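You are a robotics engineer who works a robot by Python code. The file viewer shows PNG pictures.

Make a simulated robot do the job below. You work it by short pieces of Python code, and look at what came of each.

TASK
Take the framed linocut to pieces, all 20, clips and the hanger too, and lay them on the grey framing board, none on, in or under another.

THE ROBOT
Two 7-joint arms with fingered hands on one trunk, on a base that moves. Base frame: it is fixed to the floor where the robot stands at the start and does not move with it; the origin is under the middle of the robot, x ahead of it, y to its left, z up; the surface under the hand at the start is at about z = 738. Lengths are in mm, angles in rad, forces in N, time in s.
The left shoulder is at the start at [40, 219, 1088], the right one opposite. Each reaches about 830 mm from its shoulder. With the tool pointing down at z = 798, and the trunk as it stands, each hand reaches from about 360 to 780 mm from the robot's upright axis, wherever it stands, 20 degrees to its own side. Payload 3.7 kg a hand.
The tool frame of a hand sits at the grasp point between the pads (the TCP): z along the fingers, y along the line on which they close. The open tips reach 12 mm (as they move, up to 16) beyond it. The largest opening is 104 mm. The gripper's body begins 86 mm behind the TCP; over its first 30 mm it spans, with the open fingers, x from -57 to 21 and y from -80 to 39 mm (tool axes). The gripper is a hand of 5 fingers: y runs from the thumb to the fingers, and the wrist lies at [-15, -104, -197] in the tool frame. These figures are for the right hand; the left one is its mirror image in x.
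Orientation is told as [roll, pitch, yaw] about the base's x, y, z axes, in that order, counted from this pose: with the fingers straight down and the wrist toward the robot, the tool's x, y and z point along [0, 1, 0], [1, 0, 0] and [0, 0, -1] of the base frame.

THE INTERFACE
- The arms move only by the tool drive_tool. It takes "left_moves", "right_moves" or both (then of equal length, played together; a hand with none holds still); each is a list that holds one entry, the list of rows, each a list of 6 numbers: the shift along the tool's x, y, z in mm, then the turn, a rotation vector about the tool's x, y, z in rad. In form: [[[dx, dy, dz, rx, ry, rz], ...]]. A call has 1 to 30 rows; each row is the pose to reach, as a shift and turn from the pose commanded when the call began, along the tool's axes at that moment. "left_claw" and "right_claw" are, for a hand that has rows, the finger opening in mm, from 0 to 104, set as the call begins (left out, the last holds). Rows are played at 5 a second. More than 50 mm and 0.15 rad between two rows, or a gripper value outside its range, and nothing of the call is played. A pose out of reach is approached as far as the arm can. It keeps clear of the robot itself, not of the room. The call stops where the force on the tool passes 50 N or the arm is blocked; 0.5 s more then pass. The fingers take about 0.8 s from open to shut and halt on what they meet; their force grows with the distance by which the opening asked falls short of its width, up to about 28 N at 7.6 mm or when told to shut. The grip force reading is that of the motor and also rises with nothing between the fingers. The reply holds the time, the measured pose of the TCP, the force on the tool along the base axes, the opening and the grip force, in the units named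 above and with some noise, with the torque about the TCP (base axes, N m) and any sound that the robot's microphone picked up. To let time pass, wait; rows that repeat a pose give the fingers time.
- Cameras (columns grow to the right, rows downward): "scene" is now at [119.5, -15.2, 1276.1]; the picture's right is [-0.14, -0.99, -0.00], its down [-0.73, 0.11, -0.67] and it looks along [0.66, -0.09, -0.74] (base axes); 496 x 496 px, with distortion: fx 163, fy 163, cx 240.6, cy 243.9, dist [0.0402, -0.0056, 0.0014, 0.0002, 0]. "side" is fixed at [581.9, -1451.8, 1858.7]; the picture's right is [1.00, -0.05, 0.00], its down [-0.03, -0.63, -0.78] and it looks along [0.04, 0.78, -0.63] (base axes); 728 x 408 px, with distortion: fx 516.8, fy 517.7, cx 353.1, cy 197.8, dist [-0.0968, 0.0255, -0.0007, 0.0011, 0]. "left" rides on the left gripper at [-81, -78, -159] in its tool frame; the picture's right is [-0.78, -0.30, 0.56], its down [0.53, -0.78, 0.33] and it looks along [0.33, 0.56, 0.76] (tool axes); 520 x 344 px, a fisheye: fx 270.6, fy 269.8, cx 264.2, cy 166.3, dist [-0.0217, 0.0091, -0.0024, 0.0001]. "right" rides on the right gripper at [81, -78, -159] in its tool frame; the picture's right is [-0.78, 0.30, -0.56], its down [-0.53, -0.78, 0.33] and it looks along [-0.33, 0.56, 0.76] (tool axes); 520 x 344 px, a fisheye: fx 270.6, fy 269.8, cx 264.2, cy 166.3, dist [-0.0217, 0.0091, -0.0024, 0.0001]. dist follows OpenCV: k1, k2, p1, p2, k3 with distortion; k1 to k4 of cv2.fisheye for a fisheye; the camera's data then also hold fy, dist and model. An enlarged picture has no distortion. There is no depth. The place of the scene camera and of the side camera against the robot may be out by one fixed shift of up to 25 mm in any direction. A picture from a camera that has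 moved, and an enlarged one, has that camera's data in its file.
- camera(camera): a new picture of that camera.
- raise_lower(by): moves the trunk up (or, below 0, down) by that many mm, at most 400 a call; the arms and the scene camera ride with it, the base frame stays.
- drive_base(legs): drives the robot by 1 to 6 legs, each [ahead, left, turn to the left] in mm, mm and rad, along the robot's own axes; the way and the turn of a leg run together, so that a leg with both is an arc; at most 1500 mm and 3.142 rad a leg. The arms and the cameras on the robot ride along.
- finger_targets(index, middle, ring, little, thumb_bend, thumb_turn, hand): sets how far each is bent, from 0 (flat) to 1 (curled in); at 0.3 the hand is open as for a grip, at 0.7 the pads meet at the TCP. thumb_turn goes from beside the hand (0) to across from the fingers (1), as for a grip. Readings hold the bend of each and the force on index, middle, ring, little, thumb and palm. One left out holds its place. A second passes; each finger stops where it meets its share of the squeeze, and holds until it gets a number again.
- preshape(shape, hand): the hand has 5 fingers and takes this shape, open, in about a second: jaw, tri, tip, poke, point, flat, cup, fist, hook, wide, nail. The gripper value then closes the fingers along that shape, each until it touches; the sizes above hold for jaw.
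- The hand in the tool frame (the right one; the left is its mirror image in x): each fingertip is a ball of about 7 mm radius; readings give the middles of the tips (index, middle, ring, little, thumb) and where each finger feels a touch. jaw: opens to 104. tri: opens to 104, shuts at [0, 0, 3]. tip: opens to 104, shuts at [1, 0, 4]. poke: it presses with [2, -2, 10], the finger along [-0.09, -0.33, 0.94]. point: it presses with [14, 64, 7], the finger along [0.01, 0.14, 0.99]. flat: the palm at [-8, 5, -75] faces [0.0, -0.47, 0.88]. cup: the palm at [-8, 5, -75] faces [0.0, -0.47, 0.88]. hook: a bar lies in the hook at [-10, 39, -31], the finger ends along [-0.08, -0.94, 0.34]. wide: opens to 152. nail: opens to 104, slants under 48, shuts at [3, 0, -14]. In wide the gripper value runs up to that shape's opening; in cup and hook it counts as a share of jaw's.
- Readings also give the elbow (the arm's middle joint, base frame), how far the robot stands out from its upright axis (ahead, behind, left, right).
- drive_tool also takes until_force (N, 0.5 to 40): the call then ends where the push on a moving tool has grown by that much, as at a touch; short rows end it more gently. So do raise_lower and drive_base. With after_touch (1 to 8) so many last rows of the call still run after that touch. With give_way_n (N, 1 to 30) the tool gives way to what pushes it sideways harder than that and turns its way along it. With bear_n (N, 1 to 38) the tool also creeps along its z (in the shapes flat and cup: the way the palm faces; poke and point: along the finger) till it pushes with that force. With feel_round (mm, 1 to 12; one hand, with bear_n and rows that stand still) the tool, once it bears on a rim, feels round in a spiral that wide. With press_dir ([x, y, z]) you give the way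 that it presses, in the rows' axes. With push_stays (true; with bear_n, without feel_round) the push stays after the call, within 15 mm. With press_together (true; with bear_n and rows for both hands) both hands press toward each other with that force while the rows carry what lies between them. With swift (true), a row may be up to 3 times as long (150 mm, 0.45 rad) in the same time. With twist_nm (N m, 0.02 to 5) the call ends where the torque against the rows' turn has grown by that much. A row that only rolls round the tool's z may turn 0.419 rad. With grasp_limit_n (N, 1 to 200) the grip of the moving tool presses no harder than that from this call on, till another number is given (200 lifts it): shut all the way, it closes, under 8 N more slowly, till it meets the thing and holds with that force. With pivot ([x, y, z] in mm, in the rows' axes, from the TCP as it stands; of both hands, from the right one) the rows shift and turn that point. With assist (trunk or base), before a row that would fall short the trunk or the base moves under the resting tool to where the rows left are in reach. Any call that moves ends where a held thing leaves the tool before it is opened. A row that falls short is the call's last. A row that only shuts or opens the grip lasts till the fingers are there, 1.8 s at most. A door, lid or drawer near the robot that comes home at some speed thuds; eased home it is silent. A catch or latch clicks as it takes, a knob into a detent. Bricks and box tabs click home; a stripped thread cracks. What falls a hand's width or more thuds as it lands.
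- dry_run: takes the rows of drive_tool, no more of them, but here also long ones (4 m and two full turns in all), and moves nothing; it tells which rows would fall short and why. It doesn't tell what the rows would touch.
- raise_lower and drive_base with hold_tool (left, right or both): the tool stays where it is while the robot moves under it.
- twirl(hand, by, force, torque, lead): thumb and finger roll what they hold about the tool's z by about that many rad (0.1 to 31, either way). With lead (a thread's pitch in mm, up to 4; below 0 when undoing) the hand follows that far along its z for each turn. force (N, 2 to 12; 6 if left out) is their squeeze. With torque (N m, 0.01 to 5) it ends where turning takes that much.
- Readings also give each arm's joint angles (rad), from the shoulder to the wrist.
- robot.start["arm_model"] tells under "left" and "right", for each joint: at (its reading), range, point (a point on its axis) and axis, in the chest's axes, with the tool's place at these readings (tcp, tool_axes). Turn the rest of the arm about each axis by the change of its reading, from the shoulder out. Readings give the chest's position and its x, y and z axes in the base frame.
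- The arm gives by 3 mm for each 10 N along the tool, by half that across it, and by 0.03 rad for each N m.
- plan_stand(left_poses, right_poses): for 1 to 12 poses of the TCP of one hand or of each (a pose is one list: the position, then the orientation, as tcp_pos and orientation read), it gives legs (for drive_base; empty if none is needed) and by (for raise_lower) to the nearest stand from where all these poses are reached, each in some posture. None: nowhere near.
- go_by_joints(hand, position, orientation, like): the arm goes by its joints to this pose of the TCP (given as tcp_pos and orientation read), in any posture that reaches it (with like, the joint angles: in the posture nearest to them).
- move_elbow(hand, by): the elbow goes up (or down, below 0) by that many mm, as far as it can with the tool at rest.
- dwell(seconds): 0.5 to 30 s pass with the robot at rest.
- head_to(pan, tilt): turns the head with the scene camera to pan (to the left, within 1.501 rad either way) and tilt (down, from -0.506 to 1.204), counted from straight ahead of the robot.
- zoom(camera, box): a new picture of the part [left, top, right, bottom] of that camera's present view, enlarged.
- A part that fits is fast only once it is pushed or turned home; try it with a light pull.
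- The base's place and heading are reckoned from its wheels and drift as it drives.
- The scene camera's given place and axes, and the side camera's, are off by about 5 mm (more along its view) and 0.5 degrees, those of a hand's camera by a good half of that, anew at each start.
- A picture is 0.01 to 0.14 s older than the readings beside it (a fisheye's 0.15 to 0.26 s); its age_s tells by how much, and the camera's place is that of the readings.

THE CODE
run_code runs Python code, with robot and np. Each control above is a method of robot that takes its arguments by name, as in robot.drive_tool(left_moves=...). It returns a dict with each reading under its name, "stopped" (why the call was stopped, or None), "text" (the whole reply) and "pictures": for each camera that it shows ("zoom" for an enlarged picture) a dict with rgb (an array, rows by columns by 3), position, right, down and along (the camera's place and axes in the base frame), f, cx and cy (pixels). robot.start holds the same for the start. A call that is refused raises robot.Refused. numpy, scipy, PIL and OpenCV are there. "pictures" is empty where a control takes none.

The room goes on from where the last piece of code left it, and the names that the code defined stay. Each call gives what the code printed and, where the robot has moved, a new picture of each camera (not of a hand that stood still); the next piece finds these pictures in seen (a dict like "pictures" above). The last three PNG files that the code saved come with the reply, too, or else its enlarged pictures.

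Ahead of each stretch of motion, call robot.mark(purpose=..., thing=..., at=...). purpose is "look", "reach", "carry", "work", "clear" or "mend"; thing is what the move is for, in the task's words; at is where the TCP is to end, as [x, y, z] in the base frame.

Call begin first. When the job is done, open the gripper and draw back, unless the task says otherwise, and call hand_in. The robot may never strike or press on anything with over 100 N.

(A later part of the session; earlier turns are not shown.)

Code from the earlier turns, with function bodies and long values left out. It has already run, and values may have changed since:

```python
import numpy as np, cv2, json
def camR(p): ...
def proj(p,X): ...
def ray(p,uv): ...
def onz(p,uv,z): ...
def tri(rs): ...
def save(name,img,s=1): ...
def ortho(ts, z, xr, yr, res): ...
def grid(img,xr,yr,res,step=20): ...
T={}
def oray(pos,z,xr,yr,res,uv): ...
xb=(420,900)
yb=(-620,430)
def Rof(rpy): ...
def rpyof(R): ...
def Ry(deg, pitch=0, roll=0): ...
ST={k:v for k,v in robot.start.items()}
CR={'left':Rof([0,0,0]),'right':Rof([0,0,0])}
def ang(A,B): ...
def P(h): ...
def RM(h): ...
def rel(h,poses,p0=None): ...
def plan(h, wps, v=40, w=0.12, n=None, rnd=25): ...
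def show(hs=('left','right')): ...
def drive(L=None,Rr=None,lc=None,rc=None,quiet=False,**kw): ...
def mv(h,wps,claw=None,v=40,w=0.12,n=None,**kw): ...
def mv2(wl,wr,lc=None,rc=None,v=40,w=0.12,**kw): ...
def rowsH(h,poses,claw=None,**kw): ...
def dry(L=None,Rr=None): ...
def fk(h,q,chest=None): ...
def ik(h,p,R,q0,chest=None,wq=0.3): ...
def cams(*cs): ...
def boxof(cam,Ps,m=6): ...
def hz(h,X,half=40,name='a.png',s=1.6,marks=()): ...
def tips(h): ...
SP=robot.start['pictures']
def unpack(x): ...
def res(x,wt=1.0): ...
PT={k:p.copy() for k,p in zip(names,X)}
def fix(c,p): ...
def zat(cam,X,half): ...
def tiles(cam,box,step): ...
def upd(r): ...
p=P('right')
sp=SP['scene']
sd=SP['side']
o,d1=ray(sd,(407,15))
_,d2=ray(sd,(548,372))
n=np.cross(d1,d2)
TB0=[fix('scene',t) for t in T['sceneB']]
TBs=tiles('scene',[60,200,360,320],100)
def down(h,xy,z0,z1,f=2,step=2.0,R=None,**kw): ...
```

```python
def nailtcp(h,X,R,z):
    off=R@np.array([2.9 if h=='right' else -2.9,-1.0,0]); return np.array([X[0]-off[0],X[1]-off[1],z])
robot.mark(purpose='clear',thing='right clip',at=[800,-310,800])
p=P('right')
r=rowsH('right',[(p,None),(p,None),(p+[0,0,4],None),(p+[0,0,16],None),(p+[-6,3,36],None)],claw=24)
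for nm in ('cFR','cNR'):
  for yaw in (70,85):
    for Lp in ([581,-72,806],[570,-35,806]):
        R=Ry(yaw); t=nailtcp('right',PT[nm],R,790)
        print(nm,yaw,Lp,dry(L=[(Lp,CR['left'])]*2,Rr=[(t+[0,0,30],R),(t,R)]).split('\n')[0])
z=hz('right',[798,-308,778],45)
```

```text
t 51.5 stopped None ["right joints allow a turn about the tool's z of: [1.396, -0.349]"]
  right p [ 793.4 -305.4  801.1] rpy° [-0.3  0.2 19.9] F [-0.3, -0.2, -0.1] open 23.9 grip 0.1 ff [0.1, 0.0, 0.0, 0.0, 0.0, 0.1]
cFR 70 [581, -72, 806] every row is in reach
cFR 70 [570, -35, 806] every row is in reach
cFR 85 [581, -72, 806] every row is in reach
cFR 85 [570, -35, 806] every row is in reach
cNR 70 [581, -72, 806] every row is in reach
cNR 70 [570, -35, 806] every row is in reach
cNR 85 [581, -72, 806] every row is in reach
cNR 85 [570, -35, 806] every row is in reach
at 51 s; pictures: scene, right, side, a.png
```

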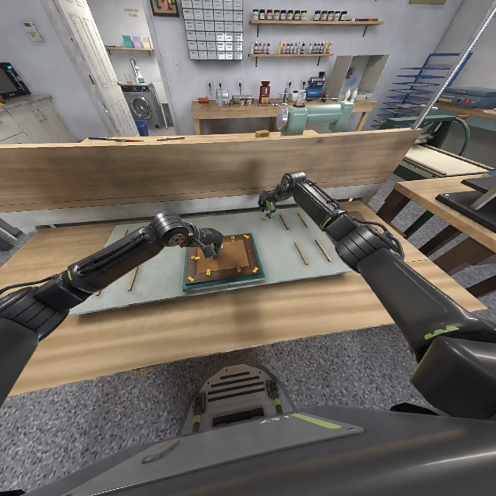

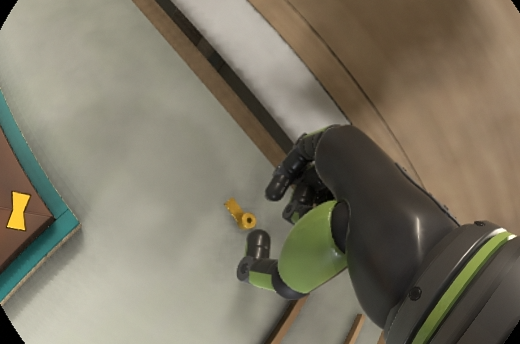

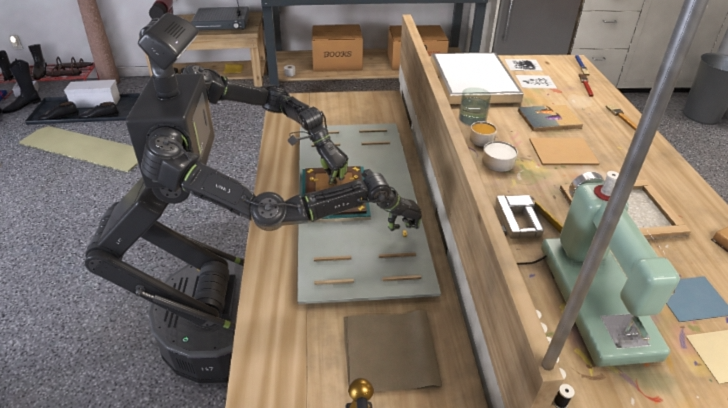

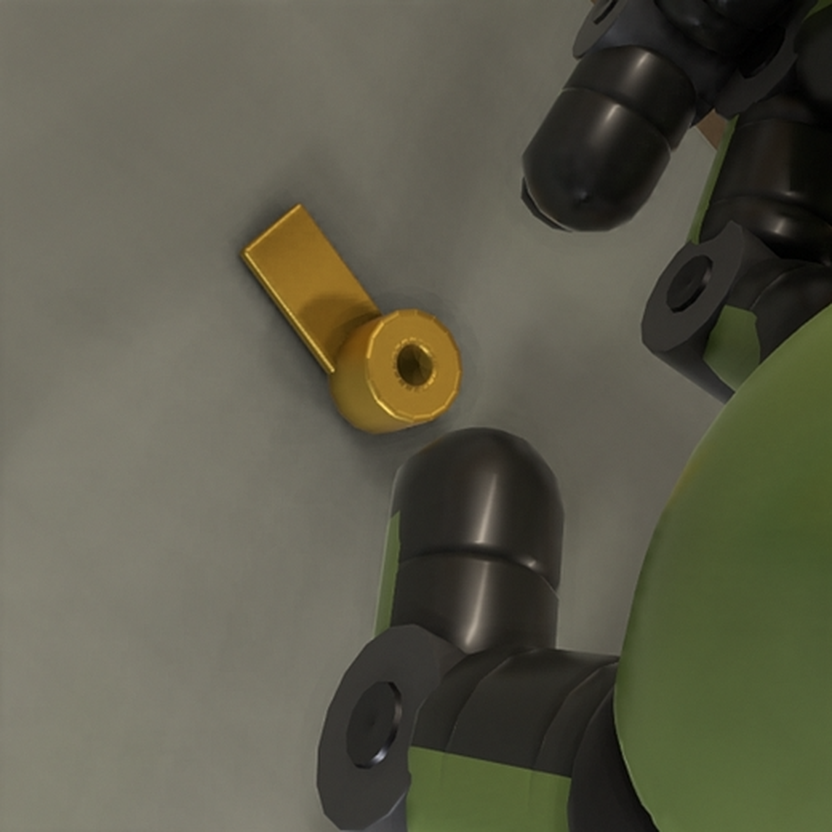

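```python
R=Ry(78); t=nailtcp('right',PT['cFR'],R,790)
robot.mark(purpose='reach',thing='far right clip',at=t.tolist())
r=mv('right',[(t+[15,-30,30],Ry(72)),(t+[0,0,16],R)],claw=24)
show('left'); print(tips('right')[[0,4]].mean(0),PT['cFR'])
z=hz('right',PT['cFR'],30,marks=[PT['cFR'],tips('right')[0],tips('right')[4]])
z2=hz('left',PT['cFR'],30,'b.png',marks=[PT['cFR'],tips('right')[0],tips('right')[4]])
```

```text
t 54.5 stopped None ["right joints allow a turn about the tool's z of: [2.967, -0.698]"]
  right p [ 666.3 -143.1  805.6] rpy° [ 0.   0.2 77.9] F [0.4, -0.3, 0.9] open 23.9 grip 0.0 ff [0.1, 0.0, 0.1, 0.0, 0.0, 0.1]
  left p [581.4 -71.9 806.2] rpy° [  0.2  -0.6 -45.1] F [0.0, -1.0, 13.2] open 0.0 grip 28.5 ff [5.3, 0.0, 0.0, 0.0, 16.1, 0.1]
[ 663.94 -142.91  820.25] [ 663.33 -143.19  806.92]
at 55 s; pictures: scene, right, side, a.png, b.png
```

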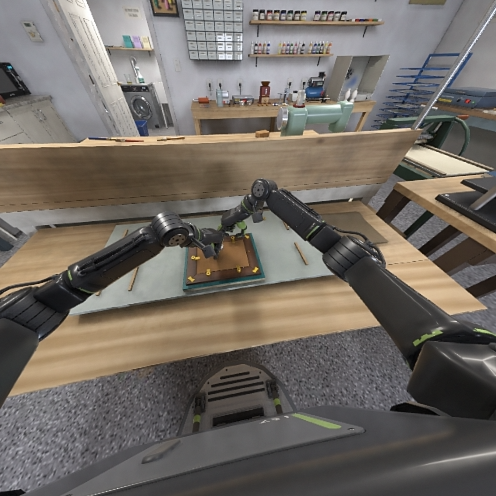

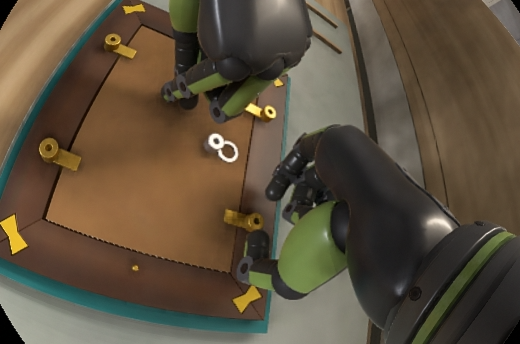

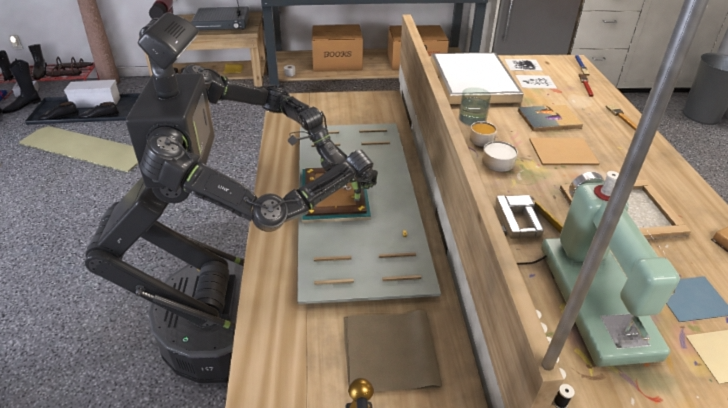

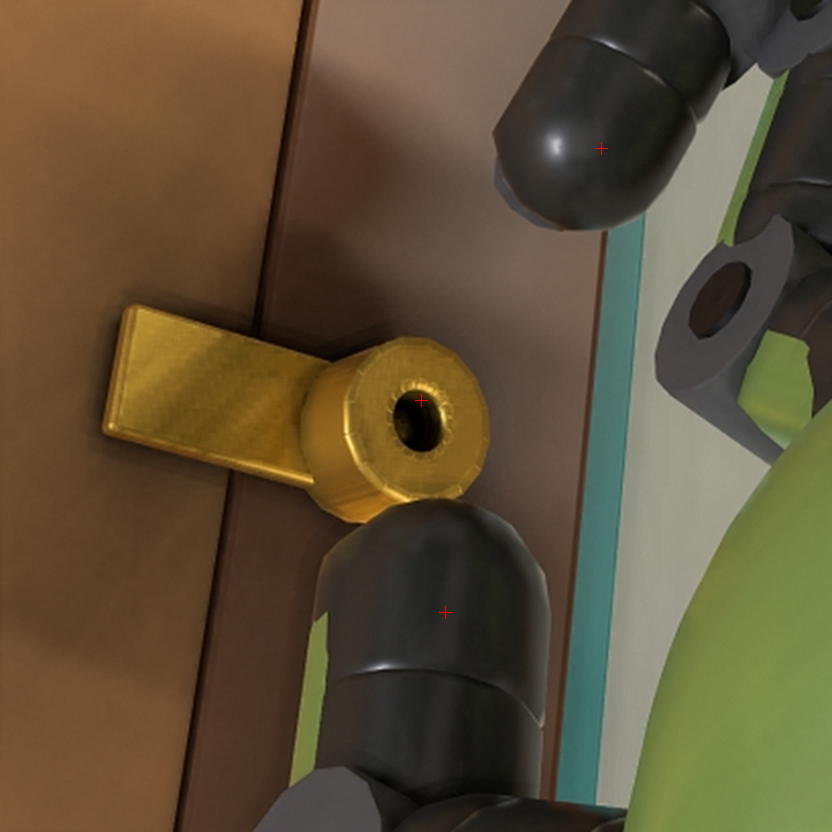

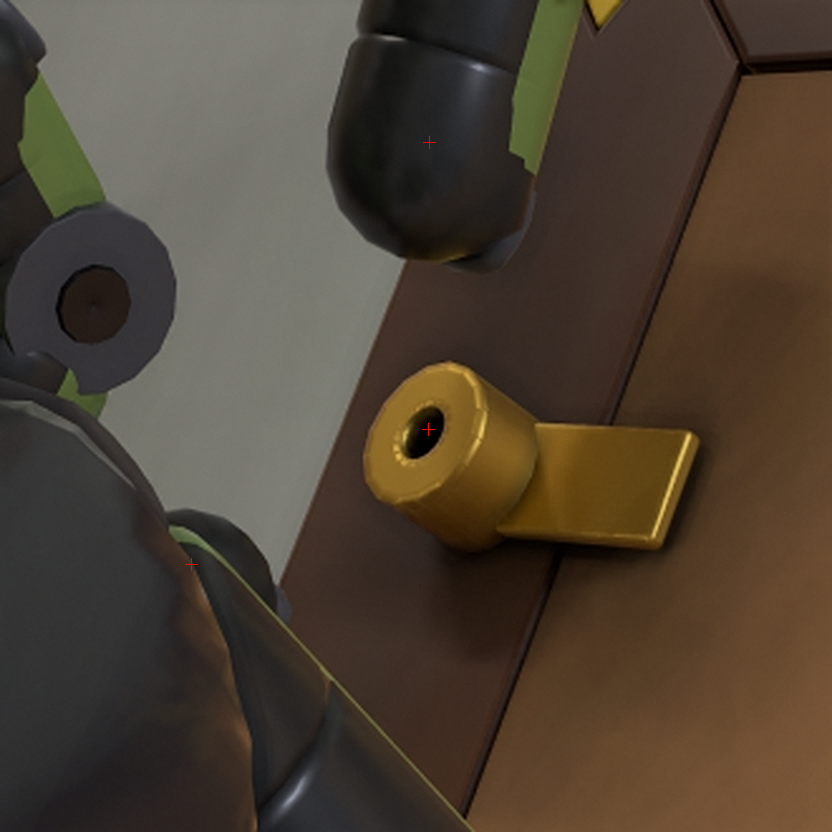

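```python
def st(h): print('  tips',ST[h+'_fingertips'][0],ST[h+'_fingertips'][4],'z',tips(h)[[0,4],2],'touch',ST.get(h+'_touch'),'mean',ST.get(h+'_mean force'))
def pinch(h,t,z0=795,z1=785,g=8,b=5):
    r=down(h,t[:2],z0,z1,f=3,quiet=True); show(h)
    r=rowsH(h,[([t[0],t[1],P(h)[2]],None)]*4,claw=0,grasp_limit_n=g,bear_n=b); st(h); return r
def pull(h,ds=(1,2.2,3.6,5.5,9,14,19),**kw):
    p=P(h); r=rowsH(h,[(p+[0,0,d],None) for d in ds],**kw); st(h); return r
t=nailtcp('right',PT['cFR']+[0,-0.6,0],R,790)
r=pinch('right',t)
z2=hz('left',PT['cFR'],30,'c.png')
if 8<ST['right_opening']<14:
    robot.mark(purpose='work',thing='pull the far right clip off its pin',at=(t+[0,0,19]).tolist())
    r=pull('right',grasp_limit_n=10)
z=hz('right',PT['cFR']+[0,0,8],35); z2=hz('left',PT['cFR']+[0,0,8],35,'b.png')
```

```text
right p [ 666.7 -142.3  792.1] rpy° [ 0.   0.2 77.9] F [1.5, -0.1, 1.2] open 23.4 grip 0.1 ff [1.5, 0.0, 0.0, 0.1, 0.0, 0.0]
t 57.7 stopped None ["right joints allow a turn about the tool's z of: [2.967, -0.524]"]
  right p [ 665.3 -142.   790.4] rpy° [ 0.   0.1 77.9] F [0.5, 1.9, 3.0] open 9.5 grip 8.1 ff [7.3, 0.1, 0.0, 0.1, 3.2, 0.0]
  tips [3.3, 9.6, -14.0] [3.4, -13.4, -15.6] z [804.39 806.01] touch [[5.1, 9.3, -11.4], None, None, None, [1.4, -7.1, -14.8]] mean [0.03, 0.92, 1.99]
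t 59.6 stopped None ["right joints allow a turn about the tool's z of: [2.967, -0.698]", 'heard: pop']
  right p [ 666.4 -144.5  808.4] rpy° [ 0.   0.2 77.9] F [-0.3, 0.1, 0.0] open 7.2 grip 10.1 ff [8.7, 0.0, 0.1, 0.1, 8.7, 0.0]
  tips [3.3, 9.6, -14.0] [2.9, -11.4, -14.9] z [822.37 823.33] touch [[3.2, 5.4, -12.3], None, None, None, [1.9, -6.0, -13.2]] mean None
at 60 s; pictures: scene, right, side, c.png, a.png, b.png
```

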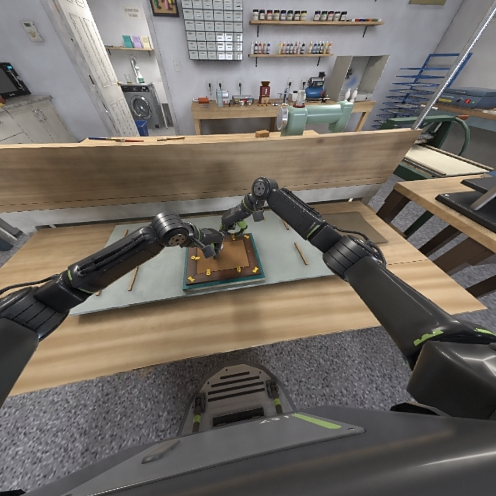

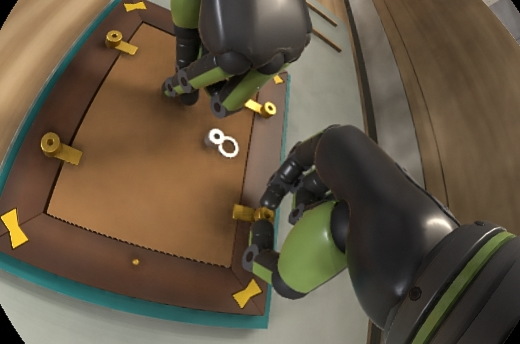

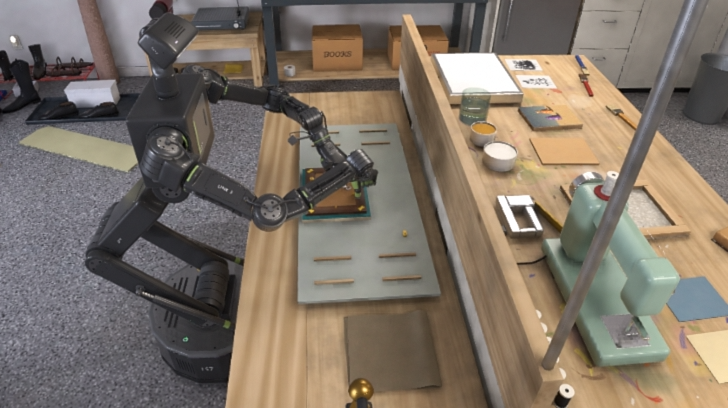

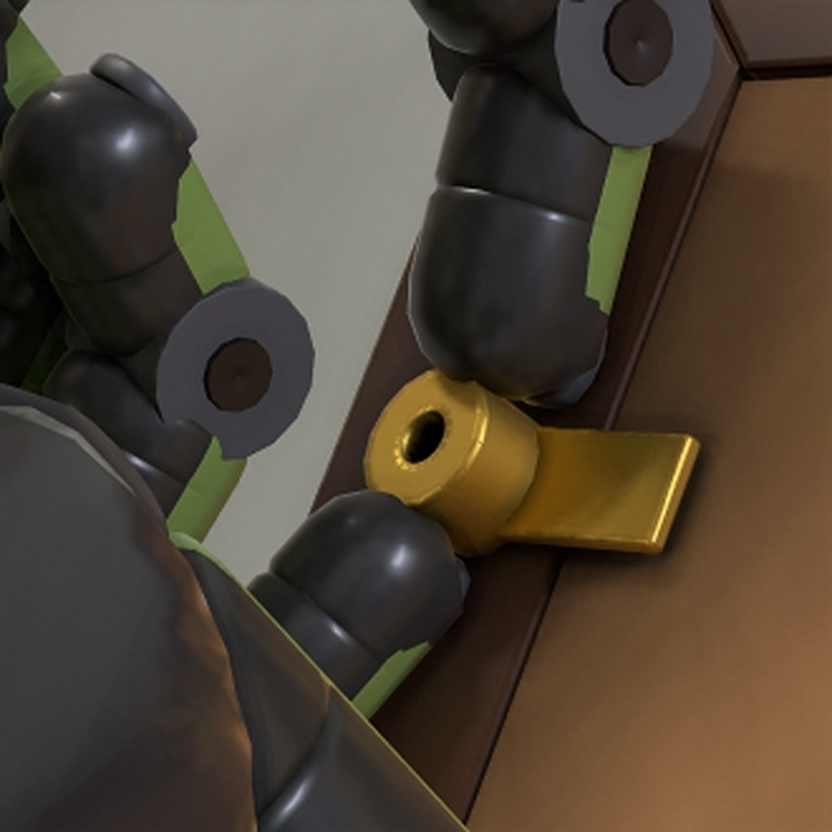

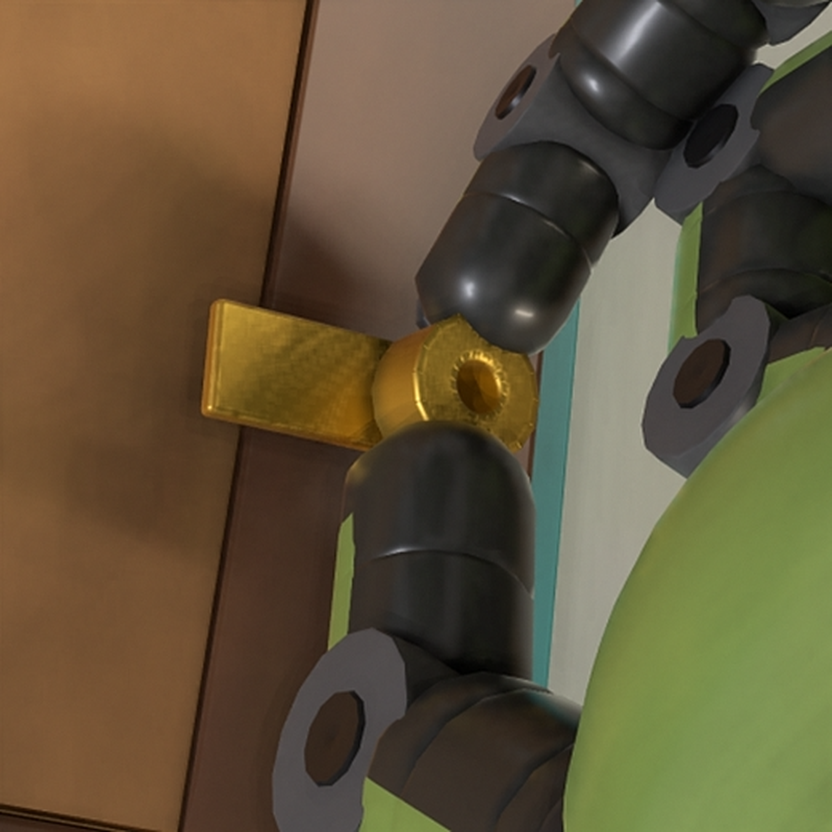

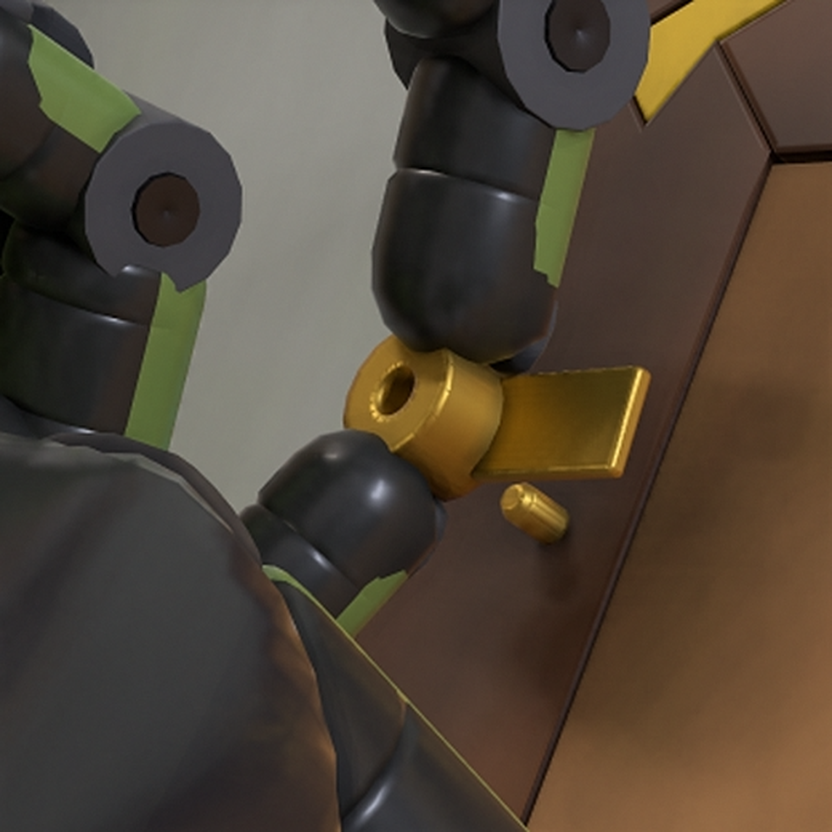

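```python
def place(h,xy,R,via,zt=764.5,thing='clip',claw=24):
    robot.mark(purpose='carry',thing=thing,at=[xy[0],xy[1],zt])
    r=mv(h,via+[([xy[0],xy[1],zt+12],R)],v=35,quiet=True); show(h)
    if r['stopped'] or ST[h+'_opening']<3: print('CHECK',r['stopped']); return False
    r=down(h,xy,zt+5,zt-3,f=1.5,quiet=True); show(h)
    p=P(h); robot.mark(purpose='clear',thing=thing,at=(p+[0,0,30]).tolist())
    r=rowsH(h,[(p,None),(p,None),(p+[0,0,4],None),(p+[0,0,16],None),(p+[-4,0,36],None)],claw=claw,quiet=True)
    return True
ok=place('right',(800,-266),Ry(5),[([690,-175,812],Ry(62)),([780,-255,800],Ry(12))],thing='far right clip')
z=hz('right',[798,-280,778],50,'c.png')
if ok:
    R=Ry(68); t=nailtcp('right',PT['cNR'],R,790)
    robot.mark(purpose='reach',thing='near right clip',at=t.tolist())
    r=mv('right',[([700,-270,815],Ry(20)),([540,-205,820],Ry(62)),(t+[0,0,16],R)],claw=24)
    show('left'); print(tips('right')[[0,4]].mean(0),PT['cNR'])
    z=hz('right',PT['cNR'],30,marks=[PT['cNR'],tips('right')[0],tips('right')[4]])
    z2=hz('left',PT['cNR'],30,'b.png',marks=[PT['cNR'],tips('right')[0],tips('right')[4]])
```

```text
right p [ 799.7 -265.6  775.9] rpy° [-0.2 -0.1  5. ] F [-0.8, -0.2, 0.9] open 7.2 grip 10.4 ff [8.6, 0.0, 0.0, 0.1, 8.7, 0.1]
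  right p [ 799.1 -266.3  764.1] rpy° [-0.2 -0.1  5. ] F [-0.2, 0.5, 0.2] open 7.2 grip 10.0 ff [9.4, 0.1, 0.0, 0.0, 8.9, 0.0]
t 70.3 stopped None ["right joints allow a turn about the tool's z of: [1.396, -2.618]"]
  right p [ 517.2 -146.4  805. ] rpy° [ 0.   0.3 68. ] F [-0.4, -0.5, 1.2] open 23.7 grip 0.1 ff [0.1, 0.0, 0.1, 0.0, 0.0, 0.0]
  left p [581.3 -71.5 805.8] rpy° [  0.2  -0.6 -45.1] F [0.5, -0.1, 12.9] open 0.0 grip 27.8 ff [5.1, 0.1, 0.0, 0.0, 17.3, 0.0]
[ 515.37 -145.58  819.45] [ 513.91 -147.22  806.94]
at 70 s; pictures: scene, right, side, c.png, a.png, b.png
```

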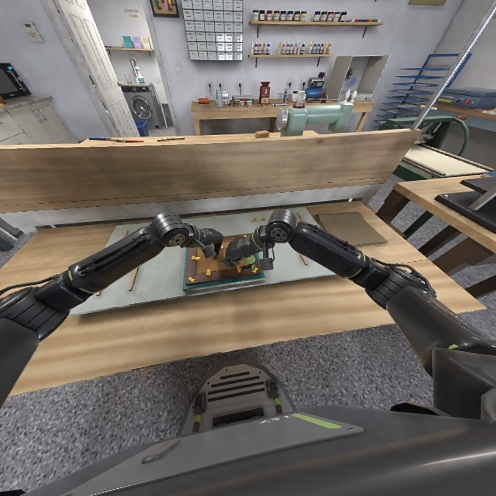

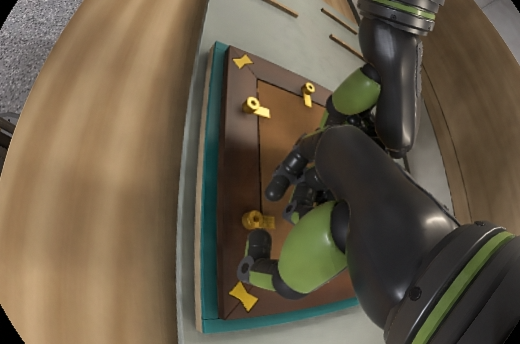

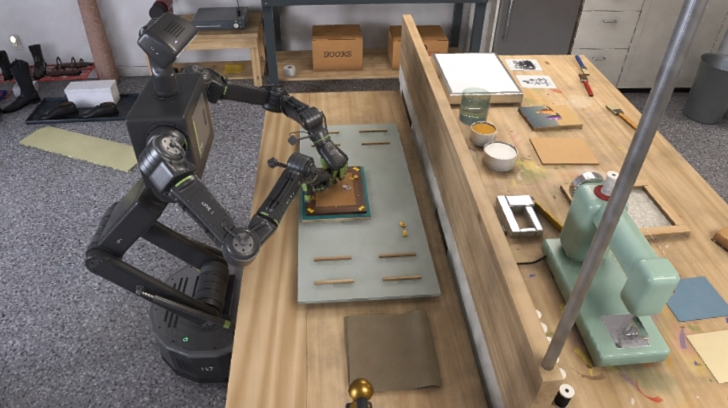

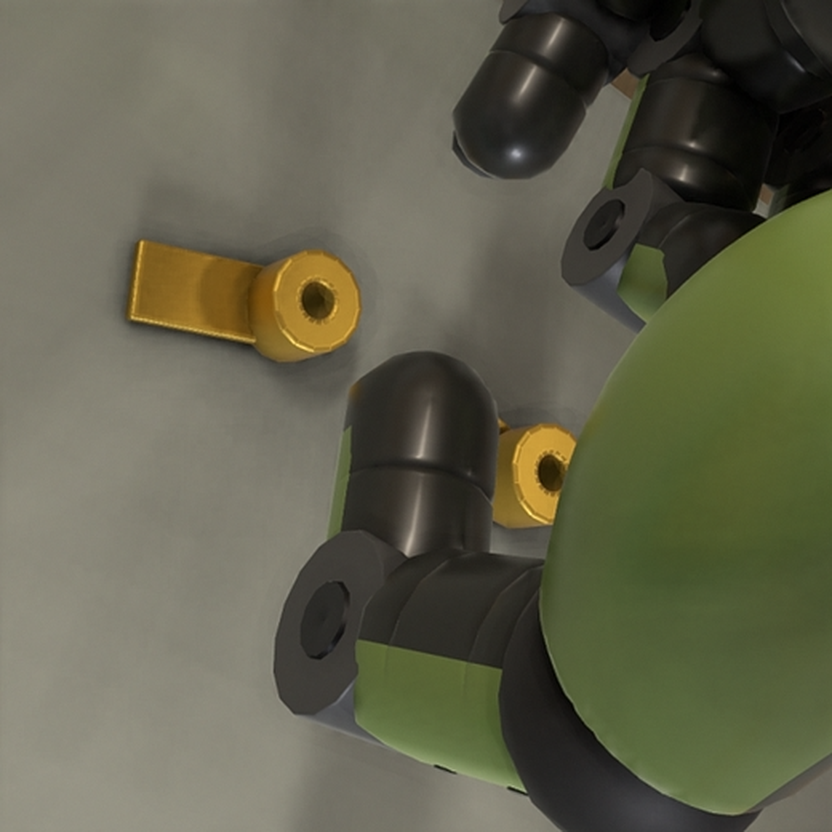

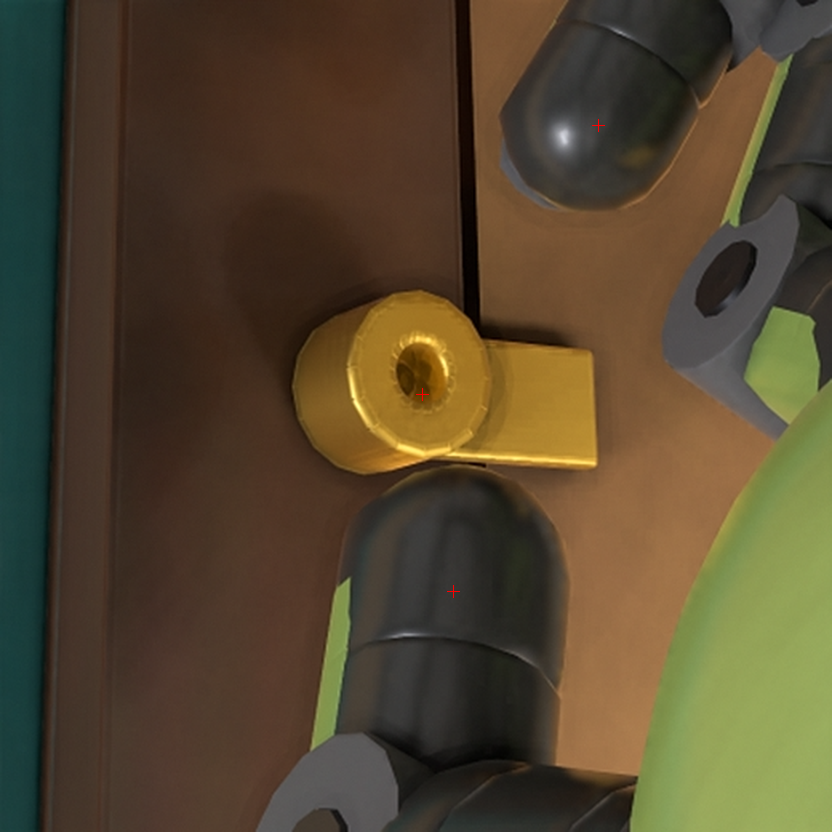

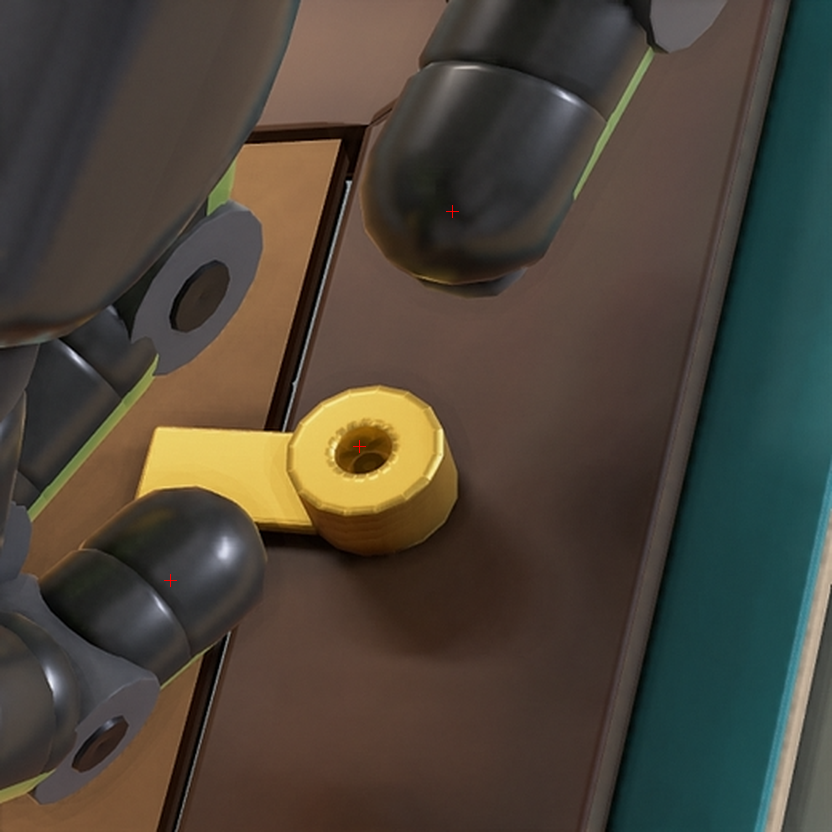

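```python
t=nailtcp('right',PT['cNR']+[0,1.0,0],R,790)
r=pinch('right',t); show('left')
if 8<ST['right_opening']<14:
    robot.mark(purpose='work',thing='pull the near right clip off its pin',at=(t+[0,0,19]).tolist())
    r=pull('right',grasp_limit_n=9)
z=hz('right',PT['cNR']+[0,0,8],35); z2=hz('left',PT['cNR']+[0,0,8],35,'b.png')
```

```text
right p [ 516.7 -146.6  792.1] rpy° [ 0.   0.2 68. ] F [-0.1, -0.5, 0.7] open 24.4 grip 0.0 ff [0.8, 0.0, 0.2, 0.1, 0.0, 0.0]
t 74.5 stopped None ["right joints allow a turn about the tool's z of: [1.396, -2.618]"]
  right p [ 515.1 -145.   791. ] rpy° [-0.1  0.  68. ] F [0.7, 1.0, 5.2] open 9.2 grip 8.1 ff [11.6, 0.0, 0.0, 0.0, 6.8, 0.0]
  tips [2.5, 10.7, -13.5] [2.2, -12.9, -15.0] z [804.5 806. ] touch [[1.7, 8.5, -8.3], None, None, None, [2.4, -7.9, -15.4]] mean [-0.45, 0.49, 5.11]
  left p [581.2 -71.3 805.8] rpy° [  0.2  -0.6 -45.1] F [0.5, -1.8, 13.3] open 0.0 grip 27.7 ff [5.6, 0.0, 0.0, 0.0, 16.8, 0.0]
t 76.2 stopped None ["right joints allow a turn about the tool's z of: [1.396, -2.618]", 'heard: pop']
  right p [ 516.  -146.2  806.8] rpy° [ 0.1  0.3 68. ] F [-0.2, -0.8, 0.5] open 7.3 grip 9.1 ff [7.8, 0.0, 0.1, 0.0, 8.1, 0.0]
  tips [4.7, 10.3, -12.4] [3.1, -12.5, -15.7] z [819.15 822.57] touch [[2.1, 4.5, -9.7], None, None, None, [2.0, -6.6, -12.2]] mean None
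at 76 s; pictures: scene, right, side, a.png, b.png
```

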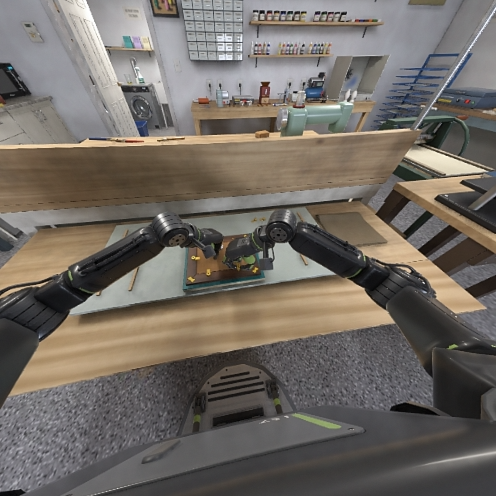

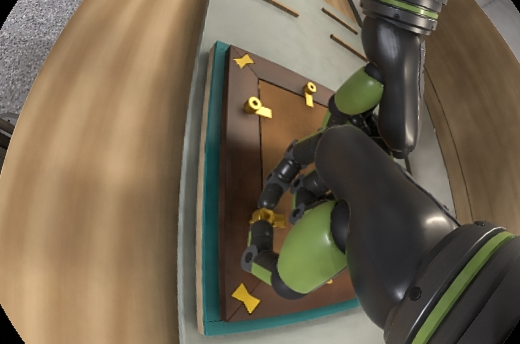

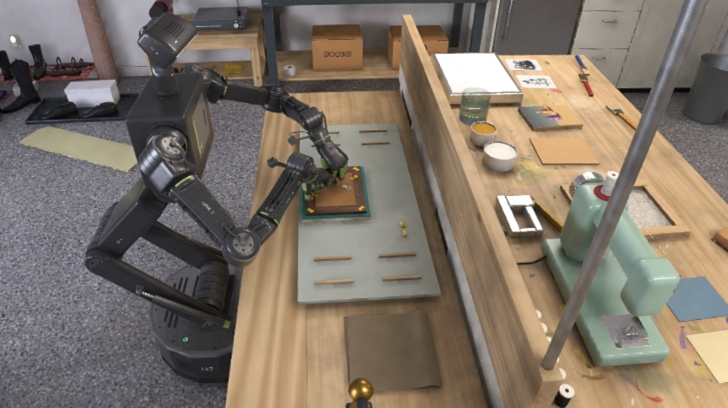

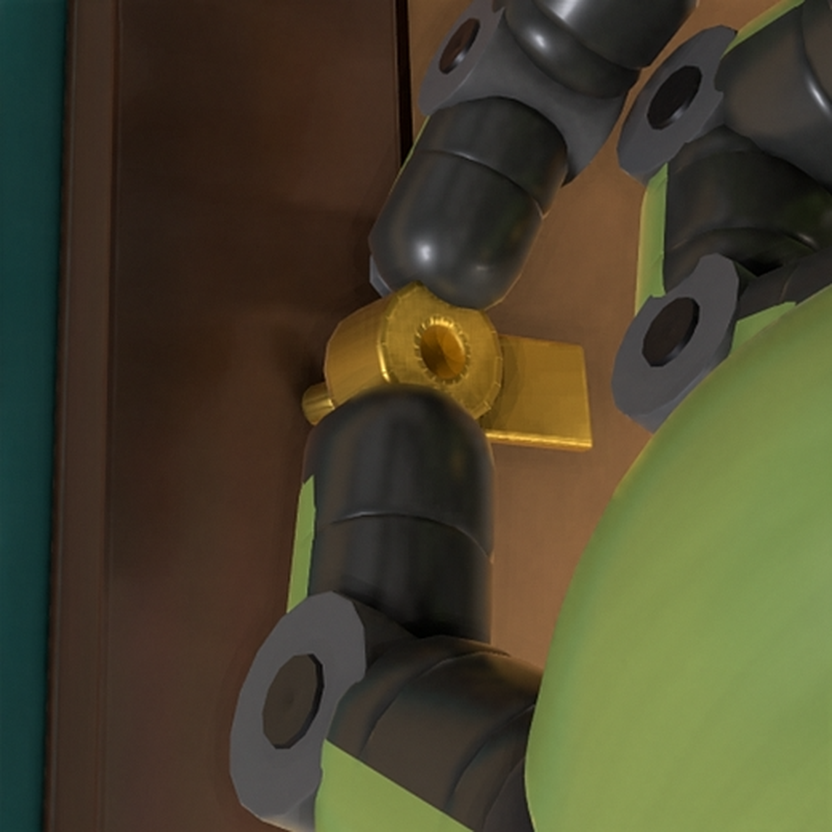

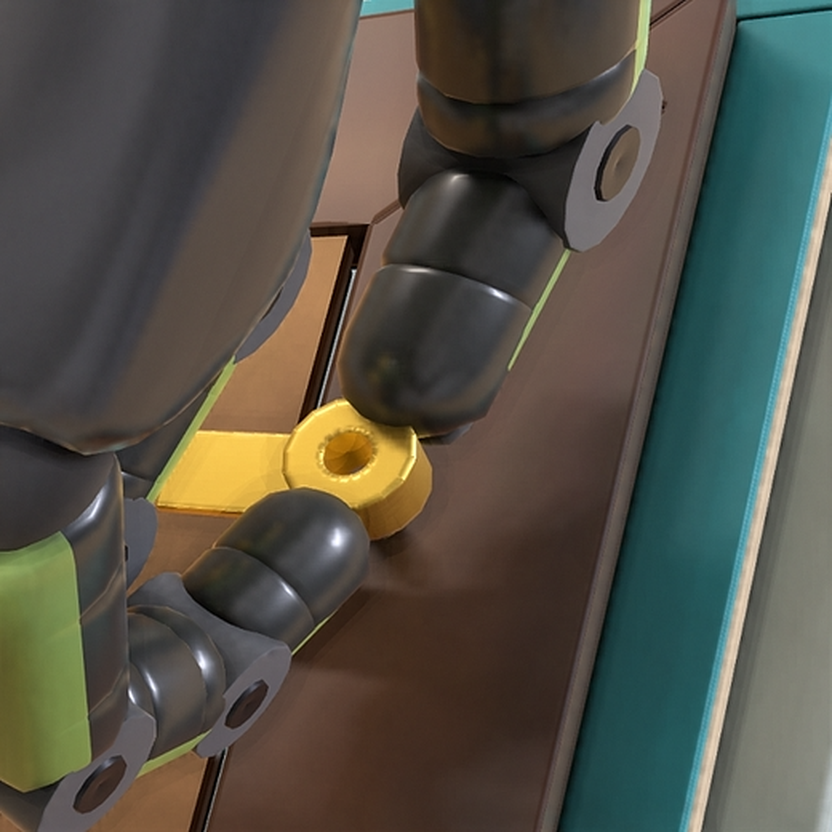

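```python
ok=place('right',(802,-214),Ry(33),[([535,-190,815],Ry(62)),([640,-235,815],Ry(48)),([770,-220,805],Ry(35))],thing='near right clip')
z=hz('right',[798,-240,778],60,'c.png')
if ok:
    robot.mark(purpose='reach',thing='left clip',at=[587,9,790])
    RL=Ry(-10); t=nailtcp('left',PT['cL'],RL,790)
    r=mv2([([581,-70,822],None),(t+[0,0,42],RL)],[([740,-200,822],None),([590,-150,820],Ry(45)),([572,-140,802],Ry(45))],lc=30,rc=14)
    r=upd(robot.preshape(shape='nail',hand='left'))
    r=rowsH('left',[(t+[0,0,d],None) for d in (39,34,28,23,19,16)],claw=24)
    print(tips('left')[[0,4]].mean(0),PT['cL']); st('left')
    z=hz('left',PT['cL'],30,marks=[PT['cL'],tips('left')[0],tips('left')[4]])
    z2=hz('right',PT['cL'],30,'b.png',marks=[PT['cL'],tips('left')[0],tips('left')[4]])
```

```text
right p [ 802.1 -215.5  778.8] rpy° [-0.5  0.1 32.9] F [-0.1, 0.1, -0.1] open 7.3 grip 8.9 ff [7.8, 0.0, 0.1, 0.0, 8.0, 0.1]
  right p [ 803.5 -213.   764.3] rpy° [-0.5 -0.1 32.9] F [-0.4, -0.5, 0.3] open 6.9 grip 8.7 ff [7.7, 0.0, 0.0, 0.1, 8.0, 0.0]
t 85.0 stopped None ["left joints allow a turn about the tool's z of: [3.665, -2.094]", "right joints allow a turn about the tool's z of: [1.222, -3.142]"]
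  left p [586.3   9.1 825.5] rpy° [  0.2   0.1 -10. ] F [0.5, 0.1, -0.3] open 29.2 grip 0.1 ff [0.1, 0.1, 0.1, 0.0, 0.0, 0.1]
  right p [ 574.4 -136.8  802.2] rpy° [-0.2 -0.2 44.9] F [0.8, 0.0, -0.6] open 13.0 grip 0.0 ff [0.0, 0.1, 0.0, 0.0, 0.0, 0.0]
t 87.7 stopped None ["left joints allow a turn about the tool's z of: [3.665, -2.094]"]
  left p [586.1   7.3 805.8] rpy° [  0.2   0.1 -10. ] F [-0.3, 0.2, 0.1] open 28.4 grip 1.8 ff [0.1, 0.0, 0.1, 0.0, 0.0, 0.1]
[584.61   5.13 820.49] [584.74   5.11 806.9 ]
  tips [-2.3, 20.5, -14.2] [-2.4, -22.7, -15.2] z [819.97 821.02] touch None mean None
at 88 s; pictures: scene, right, left, side, c.png, a.png, b.png
```

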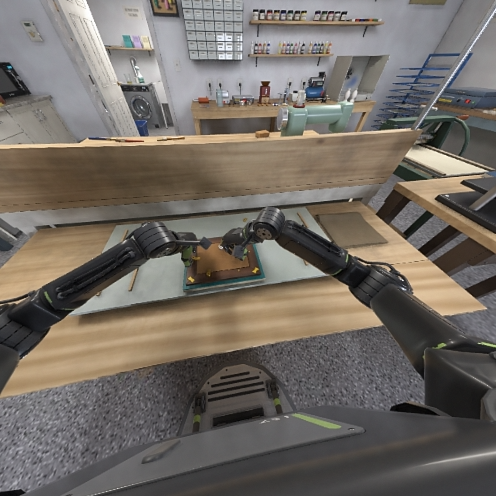

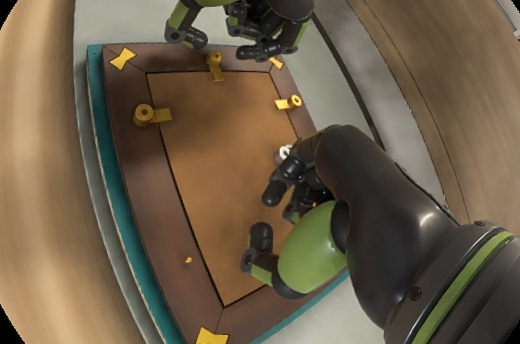

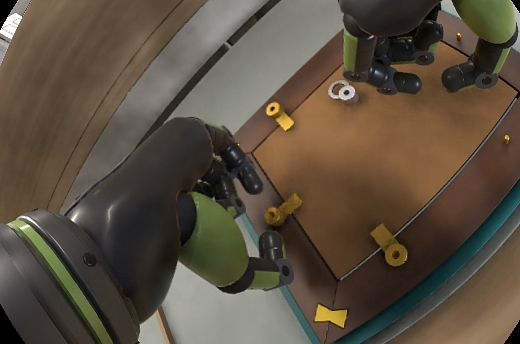

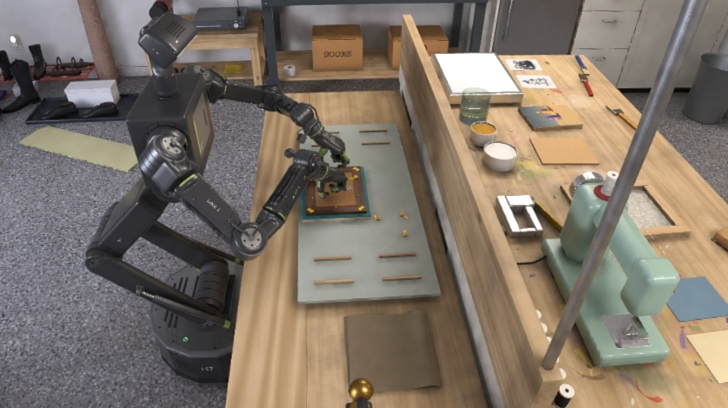

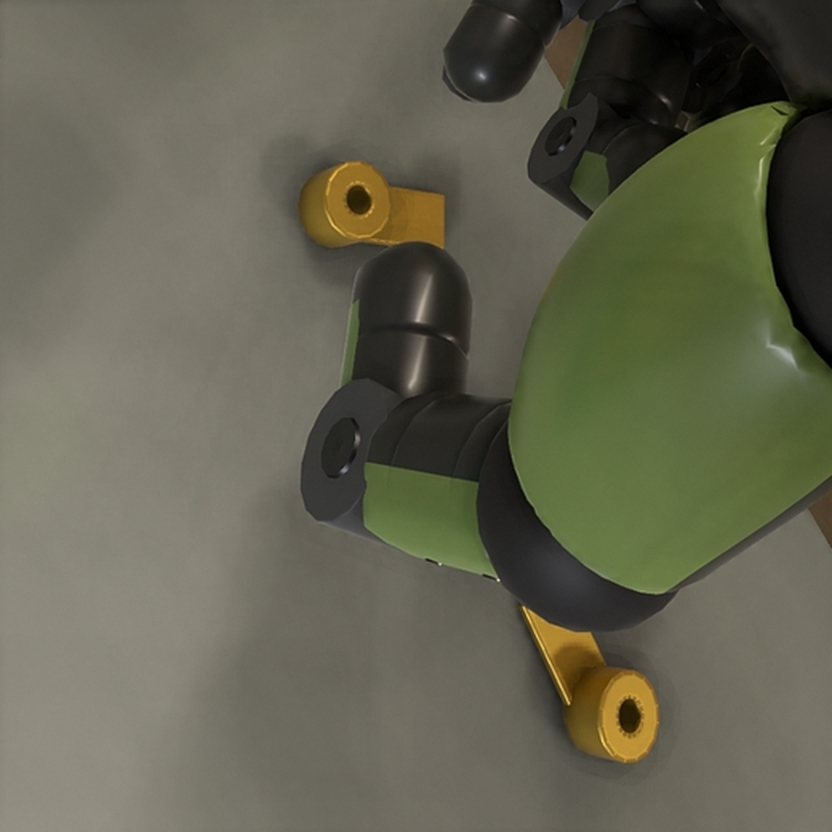

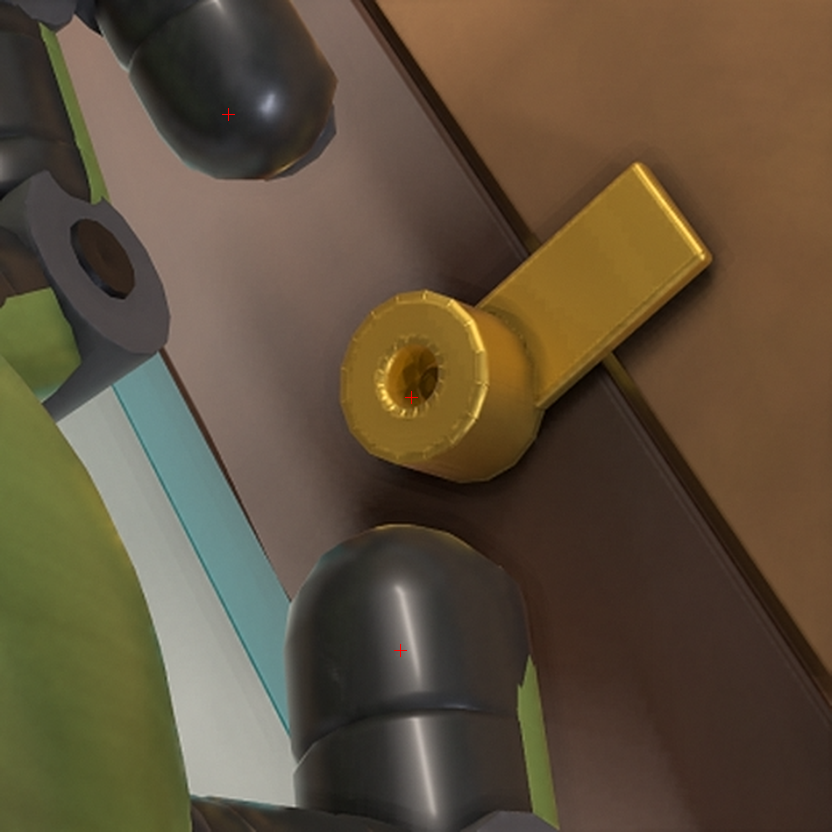

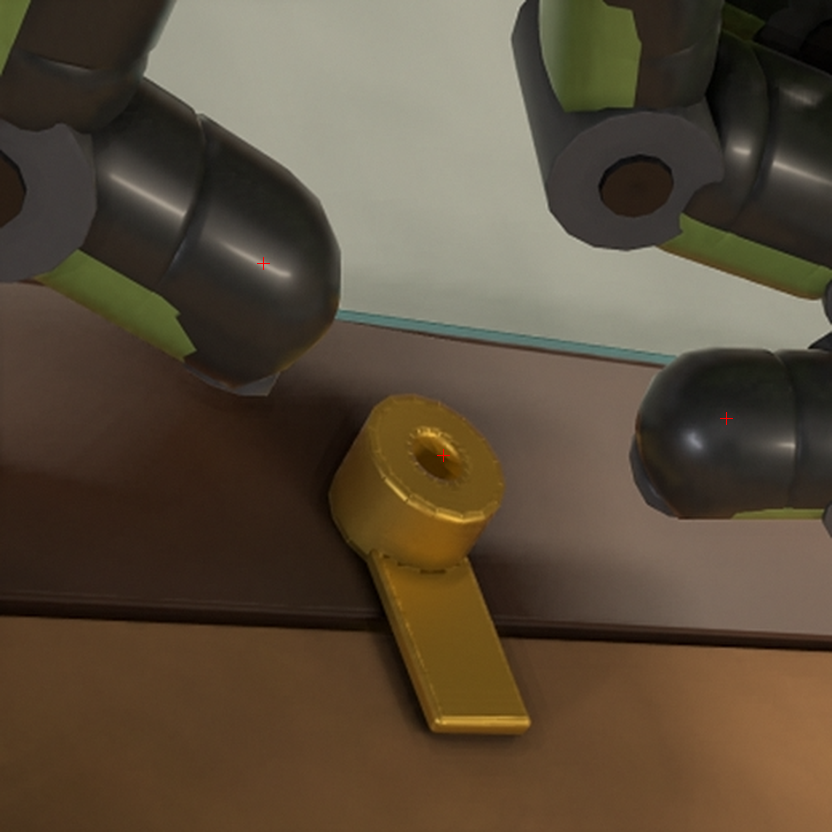

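```python
z=hz('side',[760,-240,785],110,'a.png')
z=hz('scene',[760,-240,775],110,'b.png')
```

```text
at 88 s; pictures: a.png, b.png
```

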